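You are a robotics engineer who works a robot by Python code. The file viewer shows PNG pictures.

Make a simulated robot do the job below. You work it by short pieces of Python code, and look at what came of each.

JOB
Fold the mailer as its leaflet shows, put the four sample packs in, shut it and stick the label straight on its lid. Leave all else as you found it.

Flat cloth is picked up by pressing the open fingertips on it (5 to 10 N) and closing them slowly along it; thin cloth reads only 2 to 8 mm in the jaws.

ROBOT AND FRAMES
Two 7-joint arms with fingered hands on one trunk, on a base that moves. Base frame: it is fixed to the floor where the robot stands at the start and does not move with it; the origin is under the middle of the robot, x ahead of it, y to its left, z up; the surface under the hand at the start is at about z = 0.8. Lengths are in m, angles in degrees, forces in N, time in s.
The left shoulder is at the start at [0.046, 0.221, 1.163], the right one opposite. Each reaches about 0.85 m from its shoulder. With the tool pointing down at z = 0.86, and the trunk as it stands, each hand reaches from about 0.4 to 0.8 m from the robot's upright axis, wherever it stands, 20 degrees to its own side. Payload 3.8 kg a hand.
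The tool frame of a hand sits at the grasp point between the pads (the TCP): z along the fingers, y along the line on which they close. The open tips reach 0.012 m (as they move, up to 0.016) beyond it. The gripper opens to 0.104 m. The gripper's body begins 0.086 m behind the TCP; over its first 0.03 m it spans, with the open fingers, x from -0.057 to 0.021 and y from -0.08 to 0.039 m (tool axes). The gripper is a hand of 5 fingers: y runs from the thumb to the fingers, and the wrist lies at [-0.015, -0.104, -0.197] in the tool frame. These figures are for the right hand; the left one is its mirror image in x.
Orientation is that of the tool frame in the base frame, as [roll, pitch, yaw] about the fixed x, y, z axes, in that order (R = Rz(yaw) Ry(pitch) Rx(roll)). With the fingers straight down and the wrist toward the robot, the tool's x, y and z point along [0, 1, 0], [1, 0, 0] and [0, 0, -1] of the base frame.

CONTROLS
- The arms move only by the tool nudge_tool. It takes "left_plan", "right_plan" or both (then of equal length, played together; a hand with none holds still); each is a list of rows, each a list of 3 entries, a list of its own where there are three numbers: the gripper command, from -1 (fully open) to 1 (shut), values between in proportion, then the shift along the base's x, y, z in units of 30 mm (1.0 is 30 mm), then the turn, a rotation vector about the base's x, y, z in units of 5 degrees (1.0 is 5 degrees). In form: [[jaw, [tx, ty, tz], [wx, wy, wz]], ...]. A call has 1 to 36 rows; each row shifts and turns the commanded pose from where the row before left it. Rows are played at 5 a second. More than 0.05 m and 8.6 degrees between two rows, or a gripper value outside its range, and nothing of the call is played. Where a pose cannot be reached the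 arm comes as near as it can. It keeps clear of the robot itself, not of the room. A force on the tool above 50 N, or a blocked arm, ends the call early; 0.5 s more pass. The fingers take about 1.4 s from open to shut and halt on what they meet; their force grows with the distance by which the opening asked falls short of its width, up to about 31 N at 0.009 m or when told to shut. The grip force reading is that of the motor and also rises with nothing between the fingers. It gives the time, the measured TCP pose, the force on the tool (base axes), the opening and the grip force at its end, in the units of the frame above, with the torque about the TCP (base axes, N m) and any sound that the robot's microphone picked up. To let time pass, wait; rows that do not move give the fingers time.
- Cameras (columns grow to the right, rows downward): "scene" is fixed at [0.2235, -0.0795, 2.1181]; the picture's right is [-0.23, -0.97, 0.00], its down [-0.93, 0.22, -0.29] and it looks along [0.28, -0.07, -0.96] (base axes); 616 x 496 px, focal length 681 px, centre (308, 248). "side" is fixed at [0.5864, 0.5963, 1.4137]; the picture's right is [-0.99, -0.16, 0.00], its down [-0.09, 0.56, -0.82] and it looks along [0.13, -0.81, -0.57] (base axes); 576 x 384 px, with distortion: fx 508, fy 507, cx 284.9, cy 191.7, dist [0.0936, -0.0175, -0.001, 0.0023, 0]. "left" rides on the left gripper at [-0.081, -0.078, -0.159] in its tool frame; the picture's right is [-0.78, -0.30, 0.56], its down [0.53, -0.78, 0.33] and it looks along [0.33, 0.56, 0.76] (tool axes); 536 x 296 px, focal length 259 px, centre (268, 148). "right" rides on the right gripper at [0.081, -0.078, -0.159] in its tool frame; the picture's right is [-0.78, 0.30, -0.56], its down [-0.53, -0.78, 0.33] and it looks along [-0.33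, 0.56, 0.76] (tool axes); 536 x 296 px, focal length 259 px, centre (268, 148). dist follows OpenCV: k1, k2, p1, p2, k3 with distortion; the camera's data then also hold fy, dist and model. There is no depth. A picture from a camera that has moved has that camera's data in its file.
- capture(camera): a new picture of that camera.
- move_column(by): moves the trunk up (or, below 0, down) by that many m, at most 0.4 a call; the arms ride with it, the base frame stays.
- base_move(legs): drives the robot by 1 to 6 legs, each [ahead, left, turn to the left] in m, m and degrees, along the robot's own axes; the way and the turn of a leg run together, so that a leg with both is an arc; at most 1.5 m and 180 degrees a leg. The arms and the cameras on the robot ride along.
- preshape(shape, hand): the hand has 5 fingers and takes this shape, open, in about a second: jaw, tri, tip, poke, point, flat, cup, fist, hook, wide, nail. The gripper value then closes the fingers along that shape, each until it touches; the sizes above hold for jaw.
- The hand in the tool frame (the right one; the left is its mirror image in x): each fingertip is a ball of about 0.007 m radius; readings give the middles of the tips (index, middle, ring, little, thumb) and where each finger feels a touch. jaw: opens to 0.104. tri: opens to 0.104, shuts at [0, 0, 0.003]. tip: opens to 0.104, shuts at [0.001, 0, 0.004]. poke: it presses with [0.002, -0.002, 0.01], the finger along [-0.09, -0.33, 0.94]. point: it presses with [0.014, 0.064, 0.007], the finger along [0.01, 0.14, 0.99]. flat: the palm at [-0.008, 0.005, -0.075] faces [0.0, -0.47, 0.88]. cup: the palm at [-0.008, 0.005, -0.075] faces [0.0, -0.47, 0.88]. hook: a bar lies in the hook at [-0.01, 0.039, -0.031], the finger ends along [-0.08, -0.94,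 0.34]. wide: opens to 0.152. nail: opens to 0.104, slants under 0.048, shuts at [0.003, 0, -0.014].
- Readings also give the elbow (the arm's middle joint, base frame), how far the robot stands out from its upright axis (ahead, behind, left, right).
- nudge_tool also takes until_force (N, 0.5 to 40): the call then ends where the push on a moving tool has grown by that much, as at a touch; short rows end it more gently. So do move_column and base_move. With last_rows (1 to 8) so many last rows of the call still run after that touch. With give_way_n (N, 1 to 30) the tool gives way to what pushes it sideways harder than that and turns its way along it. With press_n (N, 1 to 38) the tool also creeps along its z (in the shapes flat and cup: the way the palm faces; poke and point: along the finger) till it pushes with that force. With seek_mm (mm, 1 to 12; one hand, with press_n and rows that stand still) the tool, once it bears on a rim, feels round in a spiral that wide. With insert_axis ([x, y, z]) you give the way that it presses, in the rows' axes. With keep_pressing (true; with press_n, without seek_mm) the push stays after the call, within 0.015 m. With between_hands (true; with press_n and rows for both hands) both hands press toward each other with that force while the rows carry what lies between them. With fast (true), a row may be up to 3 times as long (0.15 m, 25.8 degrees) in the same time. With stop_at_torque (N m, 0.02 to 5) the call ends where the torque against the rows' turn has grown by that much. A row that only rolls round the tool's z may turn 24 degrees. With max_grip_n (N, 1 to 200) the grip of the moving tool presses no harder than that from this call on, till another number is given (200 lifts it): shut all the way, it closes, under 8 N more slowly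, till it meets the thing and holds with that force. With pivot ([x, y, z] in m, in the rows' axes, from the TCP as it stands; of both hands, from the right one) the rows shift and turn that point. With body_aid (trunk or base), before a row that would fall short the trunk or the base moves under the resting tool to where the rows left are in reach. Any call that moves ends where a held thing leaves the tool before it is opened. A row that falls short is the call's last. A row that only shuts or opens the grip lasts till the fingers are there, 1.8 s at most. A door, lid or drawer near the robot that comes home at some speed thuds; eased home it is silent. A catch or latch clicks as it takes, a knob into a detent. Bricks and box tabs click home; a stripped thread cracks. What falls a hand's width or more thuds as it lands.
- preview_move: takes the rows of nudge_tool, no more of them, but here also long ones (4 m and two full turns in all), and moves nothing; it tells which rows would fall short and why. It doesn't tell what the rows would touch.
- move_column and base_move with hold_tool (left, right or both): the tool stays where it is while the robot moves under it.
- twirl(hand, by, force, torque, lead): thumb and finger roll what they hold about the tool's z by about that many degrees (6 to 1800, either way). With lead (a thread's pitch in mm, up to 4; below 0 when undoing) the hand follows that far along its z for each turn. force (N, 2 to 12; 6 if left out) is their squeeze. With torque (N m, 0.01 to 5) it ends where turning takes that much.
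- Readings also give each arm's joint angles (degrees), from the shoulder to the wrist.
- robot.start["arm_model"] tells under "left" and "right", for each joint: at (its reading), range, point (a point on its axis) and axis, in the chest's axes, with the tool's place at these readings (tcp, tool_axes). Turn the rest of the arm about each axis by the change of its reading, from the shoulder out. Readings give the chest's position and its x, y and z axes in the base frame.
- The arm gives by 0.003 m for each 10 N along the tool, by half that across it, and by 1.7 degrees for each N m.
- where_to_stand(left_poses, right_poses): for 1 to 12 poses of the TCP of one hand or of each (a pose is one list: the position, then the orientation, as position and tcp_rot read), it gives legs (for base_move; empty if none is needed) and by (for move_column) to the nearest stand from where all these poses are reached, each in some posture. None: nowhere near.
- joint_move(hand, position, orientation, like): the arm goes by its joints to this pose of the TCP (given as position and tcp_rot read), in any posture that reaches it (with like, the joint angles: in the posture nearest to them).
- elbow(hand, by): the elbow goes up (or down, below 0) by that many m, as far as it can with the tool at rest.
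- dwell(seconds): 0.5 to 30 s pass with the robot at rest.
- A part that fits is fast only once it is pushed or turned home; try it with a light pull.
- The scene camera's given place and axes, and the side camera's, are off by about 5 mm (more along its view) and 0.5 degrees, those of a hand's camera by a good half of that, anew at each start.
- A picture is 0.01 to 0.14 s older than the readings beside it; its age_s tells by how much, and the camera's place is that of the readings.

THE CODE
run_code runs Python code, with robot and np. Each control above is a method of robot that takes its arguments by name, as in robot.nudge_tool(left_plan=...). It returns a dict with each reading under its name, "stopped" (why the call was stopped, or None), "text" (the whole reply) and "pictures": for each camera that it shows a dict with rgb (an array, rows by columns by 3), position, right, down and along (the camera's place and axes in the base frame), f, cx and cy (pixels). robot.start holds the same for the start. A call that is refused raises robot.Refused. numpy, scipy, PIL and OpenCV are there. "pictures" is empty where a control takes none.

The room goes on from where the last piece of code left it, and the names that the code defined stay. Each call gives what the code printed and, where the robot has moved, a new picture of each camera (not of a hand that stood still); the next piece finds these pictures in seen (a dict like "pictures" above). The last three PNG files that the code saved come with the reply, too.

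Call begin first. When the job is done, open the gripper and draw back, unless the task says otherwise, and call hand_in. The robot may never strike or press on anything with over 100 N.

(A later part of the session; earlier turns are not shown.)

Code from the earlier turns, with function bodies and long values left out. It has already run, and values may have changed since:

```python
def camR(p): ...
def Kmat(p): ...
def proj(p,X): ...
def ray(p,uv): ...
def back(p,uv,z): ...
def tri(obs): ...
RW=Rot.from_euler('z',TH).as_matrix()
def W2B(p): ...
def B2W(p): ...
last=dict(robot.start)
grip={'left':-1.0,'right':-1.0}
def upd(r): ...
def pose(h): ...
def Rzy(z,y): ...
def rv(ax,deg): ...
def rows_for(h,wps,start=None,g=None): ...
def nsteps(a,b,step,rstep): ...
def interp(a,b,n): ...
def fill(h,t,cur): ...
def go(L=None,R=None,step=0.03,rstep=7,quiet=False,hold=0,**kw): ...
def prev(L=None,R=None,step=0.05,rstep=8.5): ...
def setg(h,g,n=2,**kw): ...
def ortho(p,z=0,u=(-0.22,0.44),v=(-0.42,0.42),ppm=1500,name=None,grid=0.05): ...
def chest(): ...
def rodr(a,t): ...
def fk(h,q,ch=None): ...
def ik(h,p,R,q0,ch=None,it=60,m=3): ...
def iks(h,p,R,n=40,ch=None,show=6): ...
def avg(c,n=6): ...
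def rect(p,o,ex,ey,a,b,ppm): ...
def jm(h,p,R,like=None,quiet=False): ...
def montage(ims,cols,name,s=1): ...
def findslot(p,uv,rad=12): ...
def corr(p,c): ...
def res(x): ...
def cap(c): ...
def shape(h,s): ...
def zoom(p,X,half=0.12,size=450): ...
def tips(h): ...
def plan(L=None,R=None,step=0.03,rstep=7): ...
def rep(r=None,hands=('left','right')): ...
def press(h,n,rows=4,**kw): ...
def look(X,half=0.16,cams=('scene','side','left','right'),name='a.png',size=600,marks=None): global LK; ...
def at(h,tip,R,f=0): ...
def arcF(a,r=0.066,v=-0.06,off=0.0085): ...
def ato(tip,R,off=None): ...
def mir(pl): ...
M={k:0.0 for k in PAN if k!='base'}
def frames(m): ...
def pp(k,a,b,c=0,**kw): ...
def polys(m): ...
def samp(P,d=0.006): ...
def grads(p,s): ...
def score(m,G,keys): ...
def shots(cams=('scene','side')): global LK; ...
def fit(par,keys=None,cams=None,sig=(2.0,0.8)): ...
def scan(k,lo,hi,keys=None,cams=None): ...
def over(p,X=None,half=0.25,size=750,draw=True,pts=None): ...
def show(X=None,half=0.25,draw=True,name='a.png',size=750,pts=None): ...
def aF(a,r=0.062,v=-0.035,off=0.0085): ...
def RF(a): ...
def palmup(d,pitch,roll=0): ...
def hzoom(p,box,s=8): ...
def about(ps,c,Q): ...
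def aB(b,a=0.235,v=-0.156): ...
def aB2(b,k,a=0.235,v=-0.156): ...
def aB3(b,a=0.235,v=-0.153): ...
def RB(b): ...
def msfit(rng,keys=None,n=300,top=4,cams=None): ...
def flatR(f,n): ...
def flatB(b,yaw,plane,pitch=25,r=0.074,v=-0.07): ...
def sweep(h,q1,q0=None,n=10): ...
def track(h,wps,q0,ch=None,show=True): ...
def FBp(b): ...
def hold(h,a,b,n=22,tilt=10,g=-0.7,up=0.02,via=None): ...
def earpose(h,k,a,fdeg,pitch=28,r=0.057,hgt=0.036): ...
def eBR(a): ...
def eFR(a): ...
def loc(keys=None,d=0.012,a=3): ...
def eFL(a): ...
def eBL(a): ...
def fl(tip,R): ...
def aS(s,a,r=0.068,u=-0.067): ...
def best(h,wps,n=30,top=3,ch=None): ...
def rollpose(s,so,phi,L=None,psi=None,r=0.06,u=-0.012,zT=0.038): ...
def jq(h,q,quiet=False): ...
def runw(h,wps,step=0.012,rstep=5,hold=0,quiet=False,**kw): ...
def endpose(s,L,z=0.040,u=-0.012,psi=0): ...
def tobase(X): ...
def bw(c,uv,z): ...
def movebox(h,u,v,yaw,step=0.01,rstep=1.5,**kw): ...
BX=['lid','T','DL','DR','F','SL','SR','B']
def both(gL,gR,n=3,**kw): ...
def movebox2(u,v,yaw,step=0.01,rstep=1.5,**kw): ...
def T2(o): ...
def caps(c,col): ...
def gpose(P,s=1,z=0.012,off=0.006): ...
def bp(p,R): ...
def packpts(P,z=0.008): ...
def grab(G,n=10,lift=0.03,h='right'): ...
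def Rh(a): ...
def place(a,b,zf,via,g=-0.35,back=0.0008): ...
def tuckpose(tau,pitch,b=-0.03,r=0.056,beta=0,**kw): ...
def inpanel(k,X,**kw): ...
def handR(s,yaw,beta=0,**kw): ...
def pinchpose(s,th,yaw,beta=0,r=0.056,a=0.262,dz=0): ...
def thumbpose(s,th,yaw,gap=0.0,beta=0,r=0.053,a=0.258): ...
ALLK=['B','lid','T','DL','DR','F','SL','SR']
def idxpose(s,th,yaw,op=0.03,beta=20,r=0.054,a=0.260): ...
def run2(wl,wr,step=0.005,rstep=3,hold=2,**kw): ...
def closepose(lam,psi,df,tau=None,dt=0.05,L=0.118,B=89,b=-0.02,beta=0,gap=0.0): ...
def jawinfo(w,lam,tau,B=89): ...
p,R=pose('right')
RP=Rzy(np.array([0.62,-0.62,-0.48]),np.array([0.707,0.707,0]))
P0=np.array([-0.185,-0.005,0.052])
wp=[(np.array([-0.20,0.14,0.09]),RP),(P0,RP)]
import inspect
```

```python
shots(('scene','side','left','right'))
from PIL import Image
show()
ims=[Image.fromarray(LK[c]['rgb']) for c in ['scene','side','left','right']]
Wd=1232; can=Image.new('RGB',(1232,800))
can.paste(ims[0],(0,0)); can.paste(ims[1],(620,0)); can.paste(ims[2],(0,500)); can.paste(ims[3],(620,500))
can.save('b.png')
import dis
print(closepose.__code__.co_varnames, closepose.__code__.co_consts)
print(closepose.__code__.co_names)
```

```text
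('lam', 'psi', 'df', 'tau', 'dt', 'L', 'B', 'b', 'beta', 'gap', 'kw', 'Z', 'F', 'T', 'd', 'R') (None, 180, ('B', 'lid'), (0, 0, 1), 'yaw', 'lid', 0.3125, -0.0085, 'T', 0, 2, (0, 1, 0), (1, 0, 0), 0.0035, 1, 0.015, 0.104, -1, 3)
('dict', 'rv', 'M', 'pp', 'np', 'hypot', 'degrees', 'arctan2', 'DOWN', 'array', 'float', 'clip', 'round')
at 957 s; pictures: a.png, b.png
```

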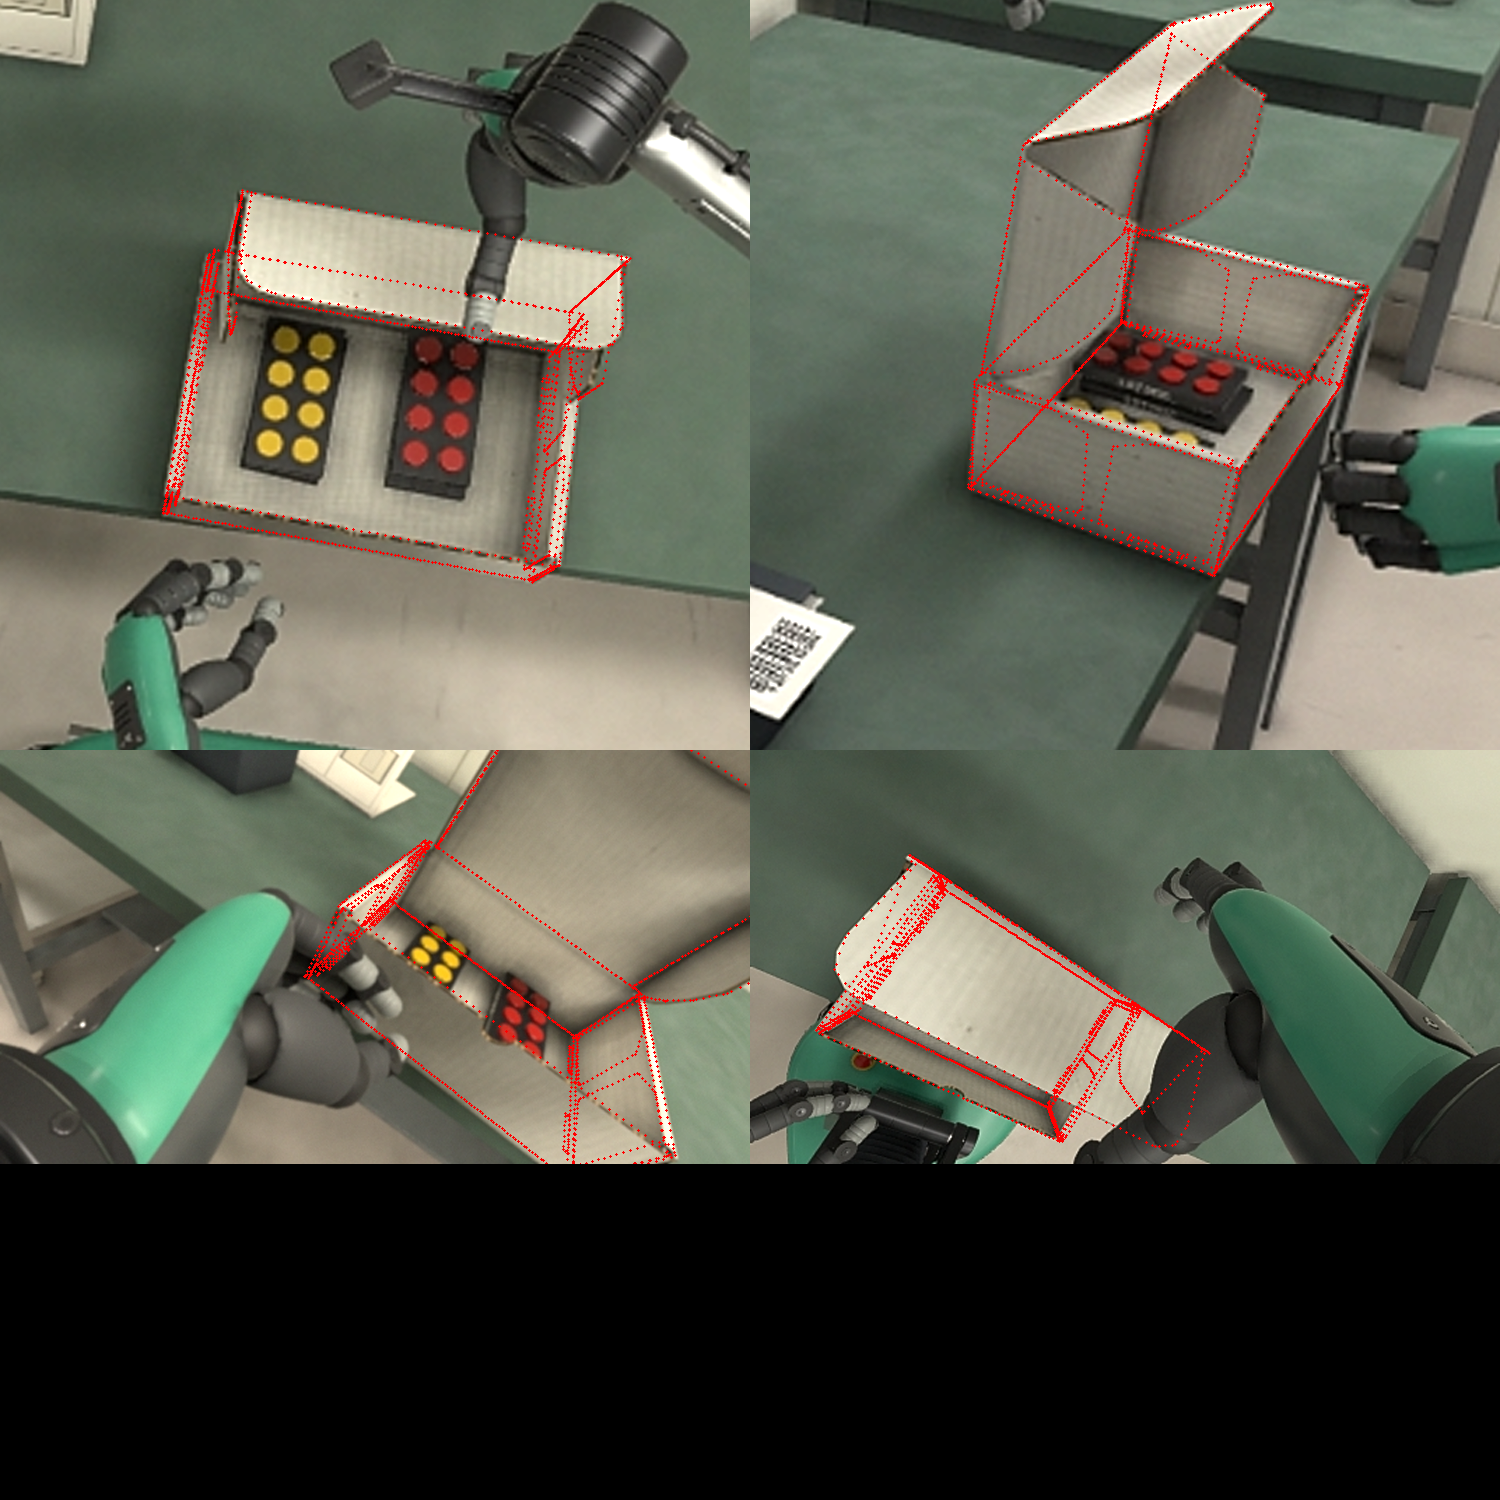

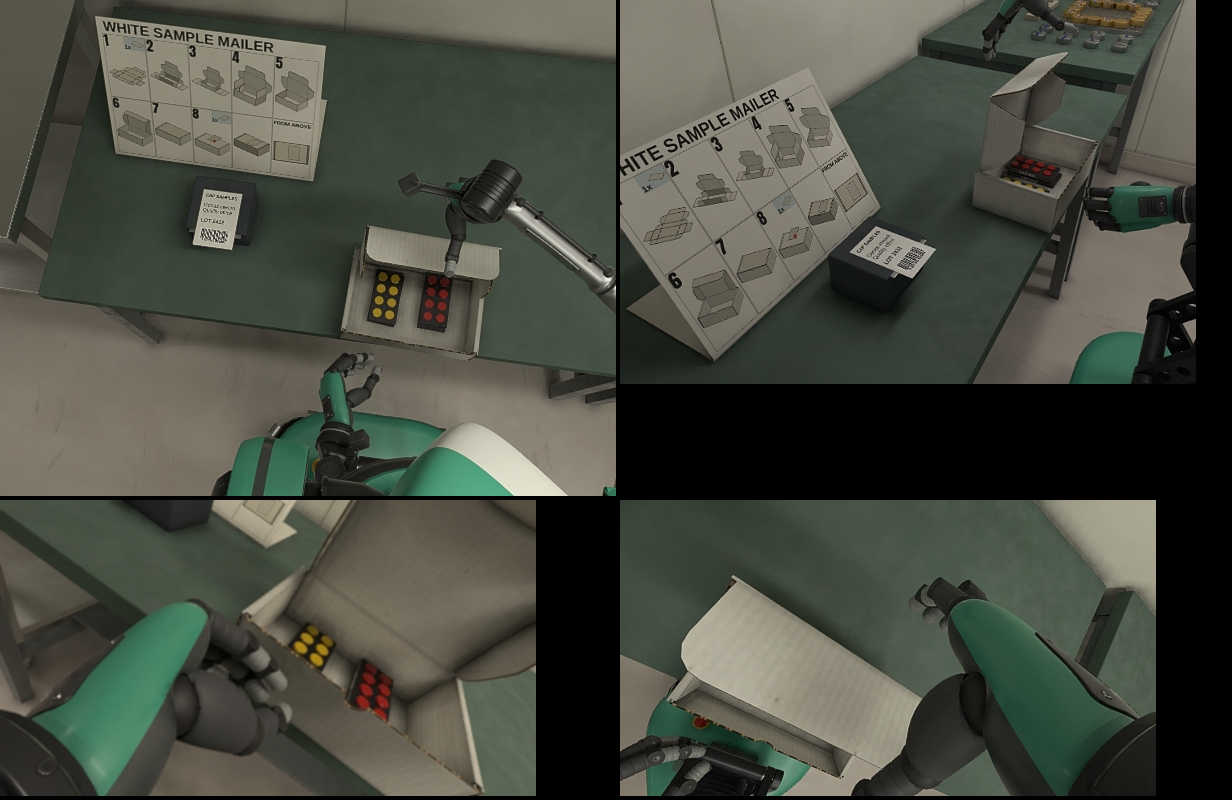

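```python
r=robot.base_move(legs=[[-0.06,0,0]],hold_tool='both'); upd(r); print(r['text'][:1800])
print(pose('left')[0],pose('right')[0])
print(tips('left')); print(tips('right'))
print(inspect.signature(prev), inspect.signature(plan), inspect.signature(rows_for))
```

```text
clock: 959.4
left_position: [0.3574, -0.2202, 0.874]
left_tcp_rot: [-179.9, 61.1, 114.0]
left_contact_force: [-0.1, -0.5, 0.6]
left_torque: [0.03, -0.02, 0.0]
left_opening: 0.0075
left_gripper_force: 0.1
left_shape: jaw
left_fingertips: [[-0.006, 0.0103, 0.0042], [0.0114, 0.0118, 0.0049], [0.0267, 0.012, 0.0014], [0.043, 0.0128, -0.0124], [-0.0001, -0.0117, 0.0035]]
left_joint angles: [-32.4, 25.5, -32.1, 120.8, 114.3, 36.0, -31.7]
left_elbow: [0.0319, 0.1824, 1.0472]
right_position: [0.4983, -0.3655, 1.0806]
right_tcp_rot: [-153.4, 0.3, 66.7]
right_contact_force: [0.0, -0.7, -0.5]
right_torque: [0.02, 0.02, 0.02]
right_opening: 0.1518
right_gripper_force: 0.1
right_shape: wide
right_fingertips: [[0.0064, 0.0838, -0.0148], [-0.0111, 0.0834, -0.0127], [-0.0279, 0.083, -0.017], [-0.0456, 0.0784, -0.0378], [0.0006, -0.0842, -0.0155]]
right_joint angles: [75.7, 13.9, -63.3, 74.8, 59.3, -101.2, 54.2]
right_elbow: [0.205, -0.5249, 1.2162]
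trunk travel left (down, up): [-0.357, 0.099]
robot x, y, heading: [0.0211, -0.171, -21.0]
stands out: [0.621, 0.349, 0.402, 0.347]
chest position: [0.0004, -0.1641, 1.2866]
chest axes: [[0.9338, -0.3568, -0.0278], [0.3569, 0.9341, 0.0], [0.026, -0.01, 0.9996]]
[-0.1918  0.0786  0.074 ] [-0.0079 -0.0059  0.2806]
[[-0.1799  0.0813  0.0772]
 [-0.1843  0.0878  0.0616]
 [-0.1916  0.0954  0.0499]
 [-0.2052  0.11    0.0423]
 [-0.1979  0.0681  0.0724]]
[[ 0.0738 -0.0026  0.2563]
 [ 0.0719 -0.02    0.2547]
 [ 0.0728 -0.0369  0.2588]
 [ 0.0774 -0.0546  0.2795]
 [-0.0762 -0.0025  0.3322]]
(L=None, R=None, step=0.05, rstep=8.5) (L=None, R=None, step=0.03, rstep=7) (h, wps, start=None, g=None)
at 959 s; pictures: scene, side
```

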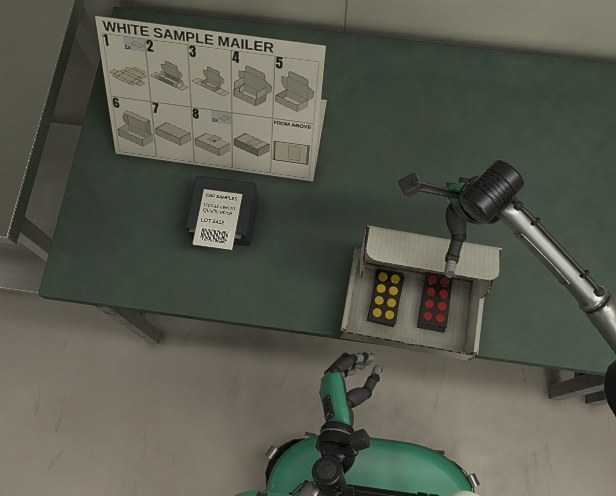

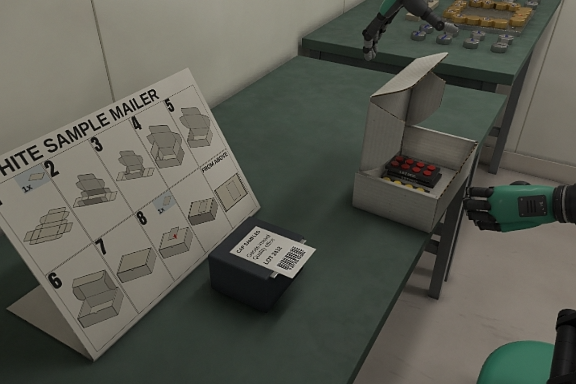

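```python
pL,RP_=pose('left')
print(prev(L=(np.array([-0.19,0.004,0.052]),RP)))
print(prev(L=(np.array([-0.129,0.004,0.052]),RP)))
```

```text
every row is in reach
left fingertips at the last pose, as now bent (base frame): [[0.344, -0.291, 0.856], [0.341, -0.284, 0.841], [0.338, -0.274, 0.829], [0.331, -0.256, 0.821], [0.322, -0.297, 0.851]]
{'stopped': None, 'text': 'every row is in reach\nleft fingertips at the last pose, as now bent (base frame): [[0.344, -0.291, 0.856], [0.341, -0.284, 0.841], [0.338, -0.274, 0.829], [0.331, -0.256, 0.821], [0.322, -0.297, 0.851]]', 'every row is in reach': '', 'left fingertips at the last pose, as now bent (base frame)': [[0.344, -0.291, 0.856], [0.341, -0.284, 0.841], [0.338, -0.274, 0.829], [0.331, -0.256, 0.821], [0.322, -0.297, 0.851]], 'pictures': {}}
every row is in reach
left fingertips at the last pose, as now bent (base frame): [[0.401, -0.313, 0.856], [0.398, -0.306, 0.841], [0.395, -0.296, 0.829], [0.388, -0.278, 0.821], [0.379, -0.319, 0.851]]
{'stopped': None, 'text': 'every row is in reach\nleft fingertips at the last pose, as now bent (base frame): [[0.401, -0.313, 0.856], [0.398, -0.306, 0.841], [0.395, -0.296, 0.829], [0.388, -0.278, 0.821], [0.379, -0.319, 0.851]]', 'every row is in reach': '', 'left fingertips at the last pose, as now bent (base frame)': [[0.401, -0.313, 0.856], [0.398, -0.306, 0.841], [0.395, -0.296, 0.829], [0.388, -0.278, 0.821], [0.379, -0.319, 0.851]], 'pictures': {}}
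at 959 s; pictures: scene, side
```

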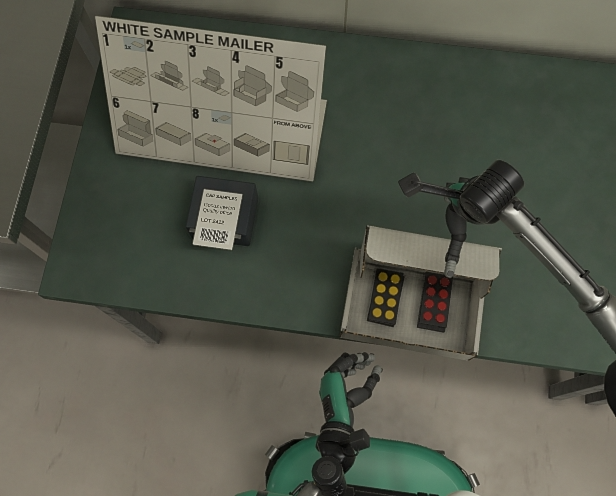

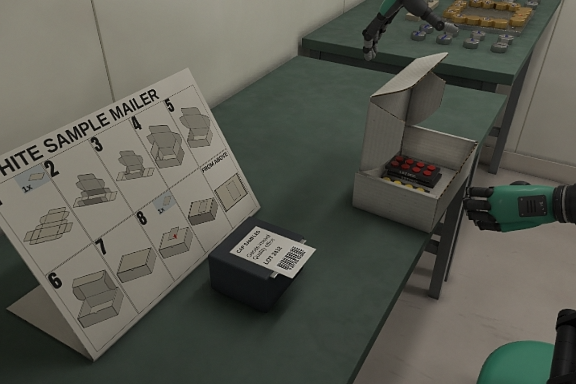

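```python
go(L=(np.array([-0.185,-0.005,0.054]),RP_),step=0.02,quiet=True)
go(L=(np.array([-0.150,-0.005,0.054]),RP_),step=0.004,hold=2)
shots(('scene','side','left','right'))
print(ALLK,BX)
print(msfit({'u':(-0.07,-0.03),'v':(0.005,0.025),'yaw':(-8,4)},keys=BX,n=60,top=2))
show()
```

```text
> left_touch: [[-0.0109, 0.0186, 0.0065], -, -, -, -]
L p [-0.149  -0.0052  0.0549] idx [-0.1371 -0.0025  0.0581] z [ 0.62 -0.62 -0.48] y [0.71 0.71 0.  ] Fm [-0.5 -0.2 -0.1] op 0.0075 gf 0.0 q [-20  12 -40 106 112  39 -36]
['B', 'lid', 'T', 'DL', 'DR', 'F', 'SL', 'SR'] ['lid', 'T', 'DL', 'DR', 'F', 'SL', 'SR', 'B']
[(np.float64(556.1), {'u': -0.0462, 'v': 0.0149, 'yaw': -0.4}), (np.float64(556.1), {'u': -0.0462, 'v': 0.0149, 'yaw': -0.4})]
None
at 963 s; pictures: scene, left, side, a.png
```

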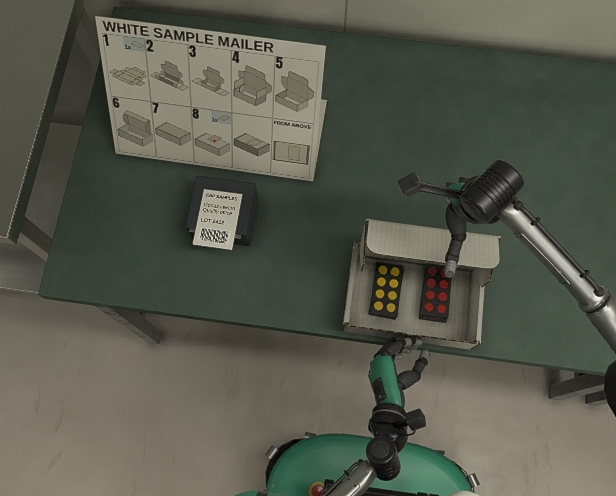

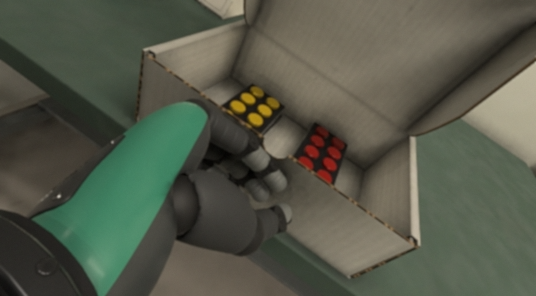

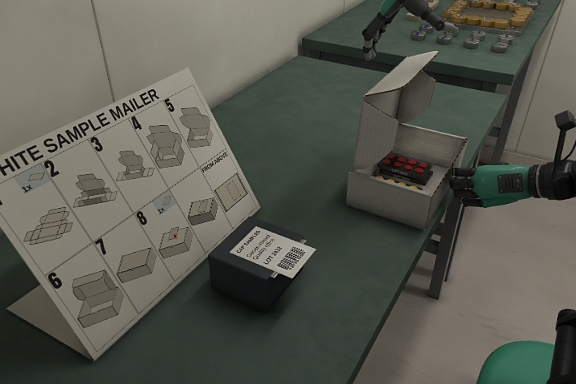

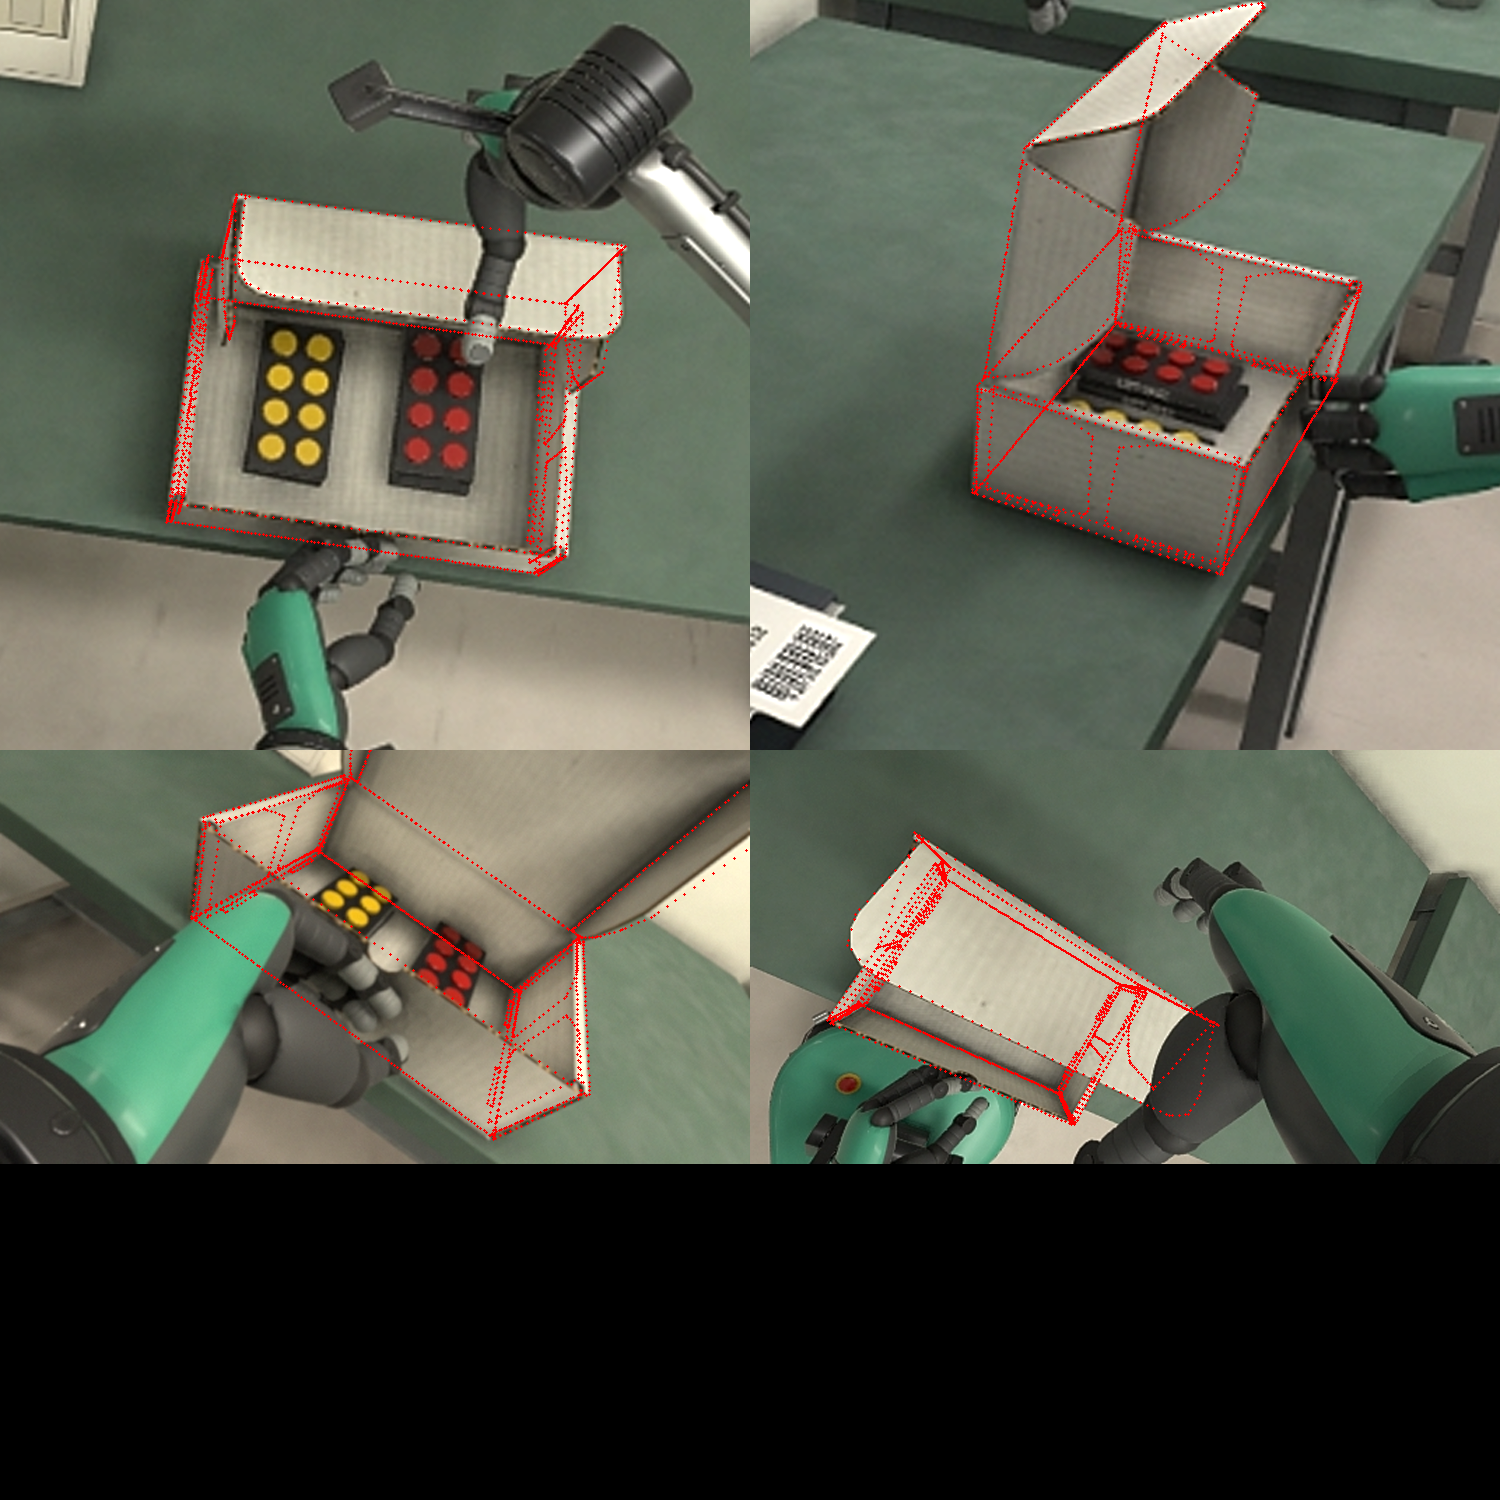

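```python
go(L=(np.array([-0.154,-0.005,0.052]),RP_),step=0.004,quiet=True)
go(L=(np.array([-0.154,0.007,0.050]),RP_),step=0.01,quiet=True)
go(L=(np.array([-0.134,0.007,0.050]),RP_),step=0.004,hold=2)
shots(('scene','side','left','right'))
msfit({'u':(-0.05,-0.02),'v':(0.005,0.025),'yaw':(-4,4)},keys=BX,n=40,top=2)
fit(['u','v','yaw','B','lid','T','DL','DR','F'],keys=BX)
print(M)
show()
```

```text
> left_touch: [[-0.0106, 0.0166, 0.006], -, -, -, -]
L p [-0.1338  0.0038  0.0495] idx [-0.122   0.0086  0.0534] z [ 0.62 -0.62 -0.48] y [ 0.71  0.71 -0.  ] Fm [-0.8 -0.4 -0.1] op 0.0081 gf 0.0 q [-18  12 -39 104 114  38 -36]
[(np.float64(548.6), {'u': -0.033, 'v': 0.0144, 'yaw': 0.5}), (np.float64(548.6), {'u': -0.033, 'v': 0.0144, 'yaw': 0.5})]
{'u': -0.0321, 'v': 0.0141, 'yaw': 0.6, 'B': 86.5, 'lid': 7.9, 'T': 62.4, 'DL': 93.3, 'DR': 91.9, 'F': 88.4}
{'F': 88.44060224068147, 'B': 86.52699025201196, 'FL': 91.0, 'FR': 89.0, 'BL': 91, 'BR': 91, 'lid': 7.939062830822078, 'DL': 93.28657780831745, 'DR': 91.92260315910958, 'T': 62.38121059801928, 'SL': 90, 'SR': 90, 'sL': 90, 'sR': 90, 'IL': 90, 'IR': 90, 'u': -0.03210513042059481, 'v': 0.01412571056198227, 'yaw': 0.5959424032199279, 'z': 0.0, 'pitch': 0, 'roll': 0, 'k0': 0.0, 'k1': 0.0, 'k2': 0.0, 'k3': 0.0}
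at 967 s; pictures: scene, left, side, a.png
```

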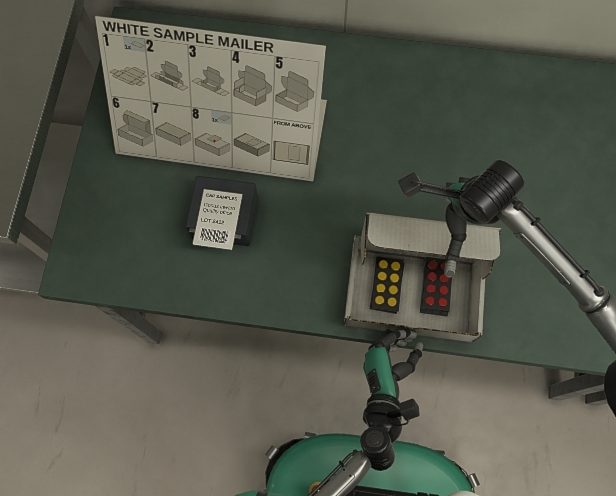

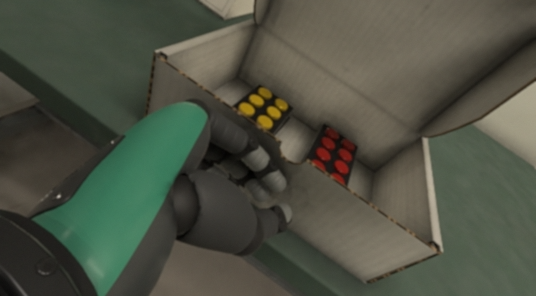

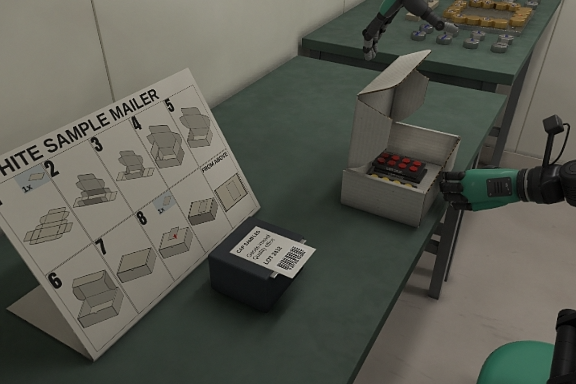

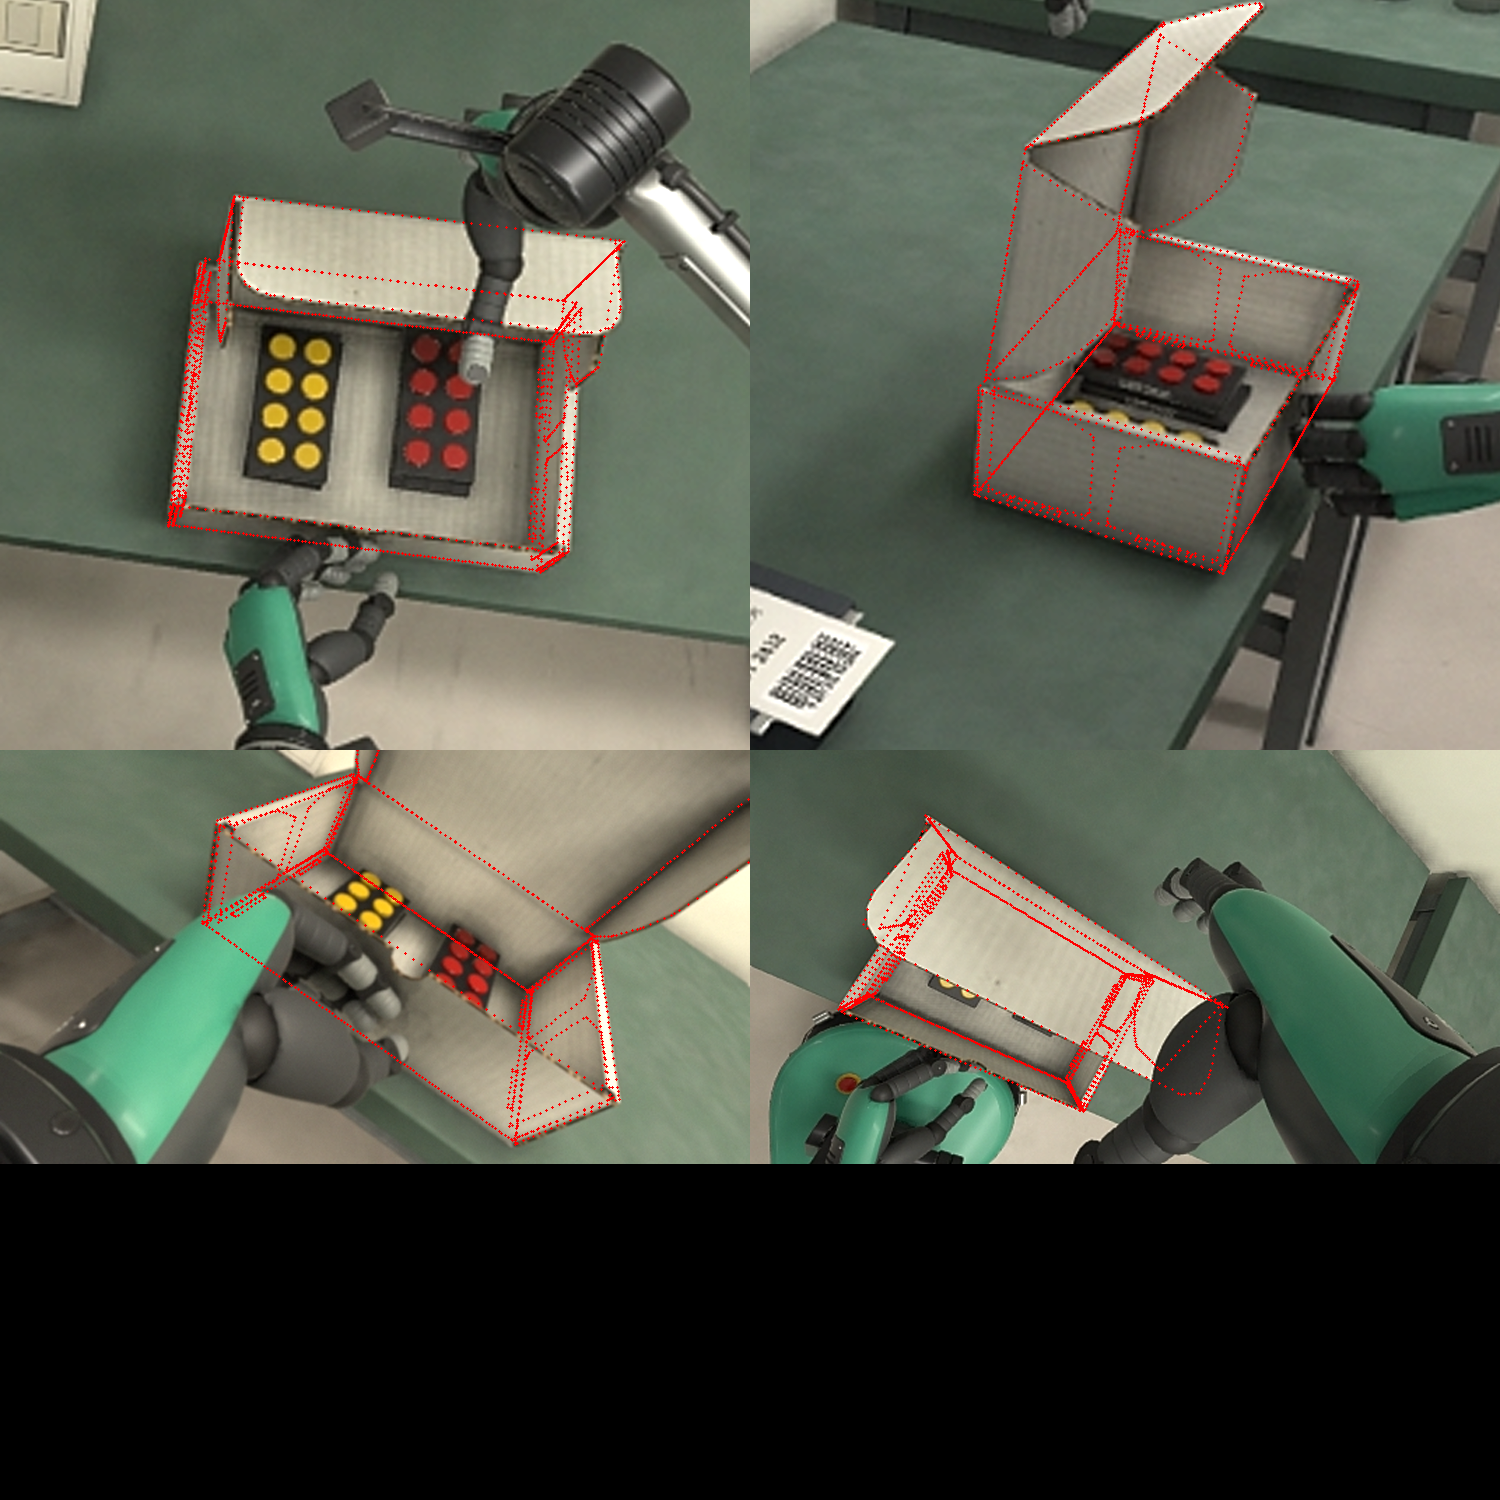

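```python
print([ (j['range']) for j in robot.start['arm_model']['right']['joints']] if isinstance(robot.start['arm_model']['right'],dict) and 'joints' in robot.start['arm_model']['right'] else robot.start['arm_model']['right'])
def info2(w,lam,tau,B=89):
    p,R=w[0],w[1]
    kw=dict(B=B,lid=180-B-lam,T=tau)
    ap=pp('lid',0.3125,-0.02,0,**kw); tp=pp('T',0.385,-0.02,0,**kw)
    return np.round(R.T@(ap-p),3)[1:], np.round(R.T@(tp-p),3)[1:]
seq=[(86,-30,0.022,0.012),(85,-30,0.024,0),(75,-30,0.028,0),(65,-30,0.033,0),(55,-30,0.038,0),(45,-28,0.043,0),(42,-22,0.045,0)]
WP=[]
for lam,psi,df,gap in seq:
    w,L,ps=closepose(lam,psi,df,gap=gap,B=87 if lam>80 else 89,b=-0.005)
    WP.append(w); print(lam,np.round(w[0],4),w[2],L,ps,info2(w,lam,62.5))
for a in [(42,0,0.045,60),(42,0,0.045,67),(40,0,0.046,85),(38,0,0.047,104),(26,0,0.047,104),(20,0,0.047,102,0.045)]:
    w,L,ps=closepose(*a,b=-0.005); WP.append(w); print(a,np.round(w[0],4),w[2],round(L,4),round(ps,1),info2(w,a[0],a[3]))
q0=last['right_joint angles']
track('right',WP,q0)
```

```text
{'at': [4.61, 146.12, -48.29, 126.5, 69.06, 11.66, 55.56], 'range': [[-66.0, 170.0], [-23.0, 147.0], [-147.0, 147.0], [2.0, 144.0], [-164.0, 164.0], [-115.0, 115.0], [-172.0, 172.0]], 'point': [[0.0397, -0.1519, 0.0003], [0.0397, -0.221, 0.0003], [0.0339, -0.2698, 0.0728], [0.0408, -0.4021, 0.2312], [0.1144, -0.4437, 0.1624], [0.2482, -0.4809, -0.0121], [0.2865, -0.4809, -0.0516]], 'axis': [[0.0, -1.0, 0.0001], [-0.9968, 0.0, -0.0805], [-0.0668, -0.5574, 0.8275], [0.7143, 0.5523, 0.4298], [0.5998, -0.1667, -0.7826], [0.5921, -0.5655, 0.5742], [0.6962, 0.0, -0.7179]], 'slides': [False, False, False, False, False, False, False], 'tcp': [0.3763, -0.4659, -0.1949], 'tool_axes': [[0.0, 1.0, 0.0], [0.9923, 0.0, 0.124], [0.124, 0.0, -0.9923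]]}
86 [0.0128 0.0096 0.248 ] -0.9807692307692308 0.118 -30 (array([ 0.027, -0.002]), array([-0.045,  0.006]))
85 [-0.0013  0.0094  0.2452] -0.9807692307692308 0.118 -30 (array([ 0.036, -0.01 ]), array([-0.036, -0.001]))
75 [-0.0258  0.0092  0.2389] -0.9807692307692308 0.118 -30 (array([ 0.033, -0.01 ]), array([-0.036,  0.012]))
65 [-0.0451  0.009   0.2281] -0.9807692307692308 0.118 -30 (array([ 0.027, -0.008]), array([-0.037,  0.025]))
55 [-0.0615  0.0088  0.2146] -0.9807692307692308 0.118 -30 (array([ 0.021, -0.005]), array([-0.037,  0.039]))
45 [-0.0757  0.0087  0.1973] -0.9807692307692308 0.118 -28 (array([ 0.015, -0.001]), array([-0.035,  0.051]))
42 [-0.0815  0.0086  0.1866] -0.9807692307692308 0.118 -22 (array([ 0.014, -0.004]), array([-0.04 ,  0.045]))
(42, 0, 0.045, 60) [-0.0721  0.0087  0.1729] -0.45782372293437334 0.091 -10.4 (array([ 0.003, -0.013]), array([-0.061,  0.022]))
(42, 0, 0.045, 67) [-0.0717  0.0087  0.1699] -0.416250948408984 0.089 -6.7 (array([ 0.003, -0.016]), array([-0.059,  0.023]))
(40, 0, 0.046, 85) [-0.0714  0.0087  0.1582] -0.29438523396838767 0.082 4.4 (array([ 0.002, -0.023]), array([-0.053,  0.025]))
(38, 0, 0.047, 104) [-0.0681  0.0088  0.1479] -0.11833757618620688 0.073 15.9 (array([ 0.002, -0.029]), array([-0.044,  0.026]))
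(26, 0, 0.047, 104) [-0.0795  0.0086  0.1222] -0.11833757618620688 0.073 27.9 (array([ 0.002, -0.029]), array([-0.044,  0.026]))
(20, 0, 0.047, 102, 0.045) [-0.0834  0.0086  0.1115] -0.07934503972208029 0.071 29.7 (array([-0.001, -0.027]), array([-0.046,  0.03 ]))
[ 78   7 -68  60  63 -95  47] err 0.0000 el [-0.22 -0.23  0.43]
[ 77  10 -69  65  64 -95  50] err 0.0000 el [-0.22 -0.24  0.42]
[ 76  14 -71  74  65 -96  55] err 0.0000 el [-0.22 -0.26  0.42]
[ 75  16 -73  79  66 -95  58] err 0.0000 el [-0.23 -0.27  0.41]
[ 74  18 -76  84  67 -93  61] err 0.0000 el [-0.23 -0.28  0.41]
[ 74  21 -79  89  65 -91  65] err 0.0000 el [-0.23 -0.29  0.4 ]
[ 74  24 -82  96  60 -87  71] err 0.0000 el [-0.24 -0.31  0.41]
[ 73  26 -87 103  47 -83  78] err 0.0000 el [-0.24 -0.32  0.4 ]
[ 73  27 -88 105  42 -82  81] err 0.0000 el [-0.24 -0.32  0.4 ]
[ 71  28 -93 110  27 -82  89] err 0.0000 el [-0.25 -0.33  0.39]
[ 69  28 -99 113  10 -83  97] err 0.0000 el [-0.26 -0.33  0.38]
[  64   26 -107  112   -9  -87  106] err 0.0000 el [-0.26 -0.32  0.35]
[  63   25 -109  110  -13  -87  108] err 0.0000 el [-0.27 -0.32  0.35]
worst margin 17.0
at 967 s; pictures: none, as the robot has not moved
```

```python
w0=WP[0]
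go(R=(w0[0]+np.array([0.006,0,0.04]),w0[1]),step=0.02,quiet=True)
shape('right','jaw')
go(R=(w0[0]+np.array([0.003,0,0.0]),w0[1]),step=0.01,hold=1)
for w in WP[1:4]:
    runw('right',[w],step=0.005,rstep=3,hold=2)
    print(np.round(RW.T@np.array(last['left_contact_force']),1) if 'left_contact_force' in last else None)
shots(('scene','side','left','right'))
msfit({'u':(-0.04,-0.025),'B':(85,92),'lid':(10,40),'T':(55,70)},keys=BX,n=60,top=2)
fit(['u','v','yaw','B','lid','T','DL','DR','F'],keys=BX)
show()
```

```text
R p [0.0158 0.0073 0.2462] idx [0.0645 0.0136 0.2139] z [-0.5  -0.   -0.87] y [ 0.87  0.01 -0.5 ] F [0.4 1.4 0.6] op 0.1019 gf 0.1 q [ 78   8 -68  59  63 -95  46]
R p [-0.0003  0.0102  0.2471] idx [0.0483 0.0168 0.2148] z [-0.5  -0.01 -0.87] y [ 0.87  0.01 -0.5 ] Fm [ 0.1 -0.   0.2] op 0.0951 gf 0.1 q [ 77  10 -68  65  63 -96  49]
[ 0.9 -0.3 -0.4]
  > right_touch: [-, [-0.0108, 0.054, 0.0083], -, -, -]
R p [-0.0258  0.0091  0.239 ] idx [0.0236 0.0147 0.2066] z [-0.5  -0.   -0.87] y [ 0.87  0.01 -0.5 ] Fm [ 0.5 -0.   0.7] op 0.0953 gf 0.1 q [ 74  13 -68  74  62 -98  54]
[ 0.7  0.1 -0.3]
  > right_touch: [-, [-0.0109, 0.0547, 0.0098], -, -, -]
R p [-0.0456  0.0095  0.2279] idx [0.0034 0.0156 0.1963] z [-0.5  -0.   -0.87] y [ 0.87  0.01 -0.5 ] Fm [ 1.1 -0.4  0.9] op 0.0949 gf 0.1 q [ 72  15 -68  80  61 -98  57]
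[ 0.5 -0.9 -0.3]
[(np.float64(527.1), {'u': -0.0296, 'B': 90.6, 'lid': 22.8, 'T': 64.5}), (np.float64(527.1), {'u': -0.0295, 'B': 90.7, 'lid': 22.8, 'T': 64.6})]
{'u': -0.0298, 'v': 0.0151, 'yaw': 0.1, 'B': 90.7, 'lid': 22.8, 'T': 64.4, 'DL': 97.7, 'DR': 91.1, 'F': 88.4}
at 975 s; pictures: scene, right, side, a.png
```

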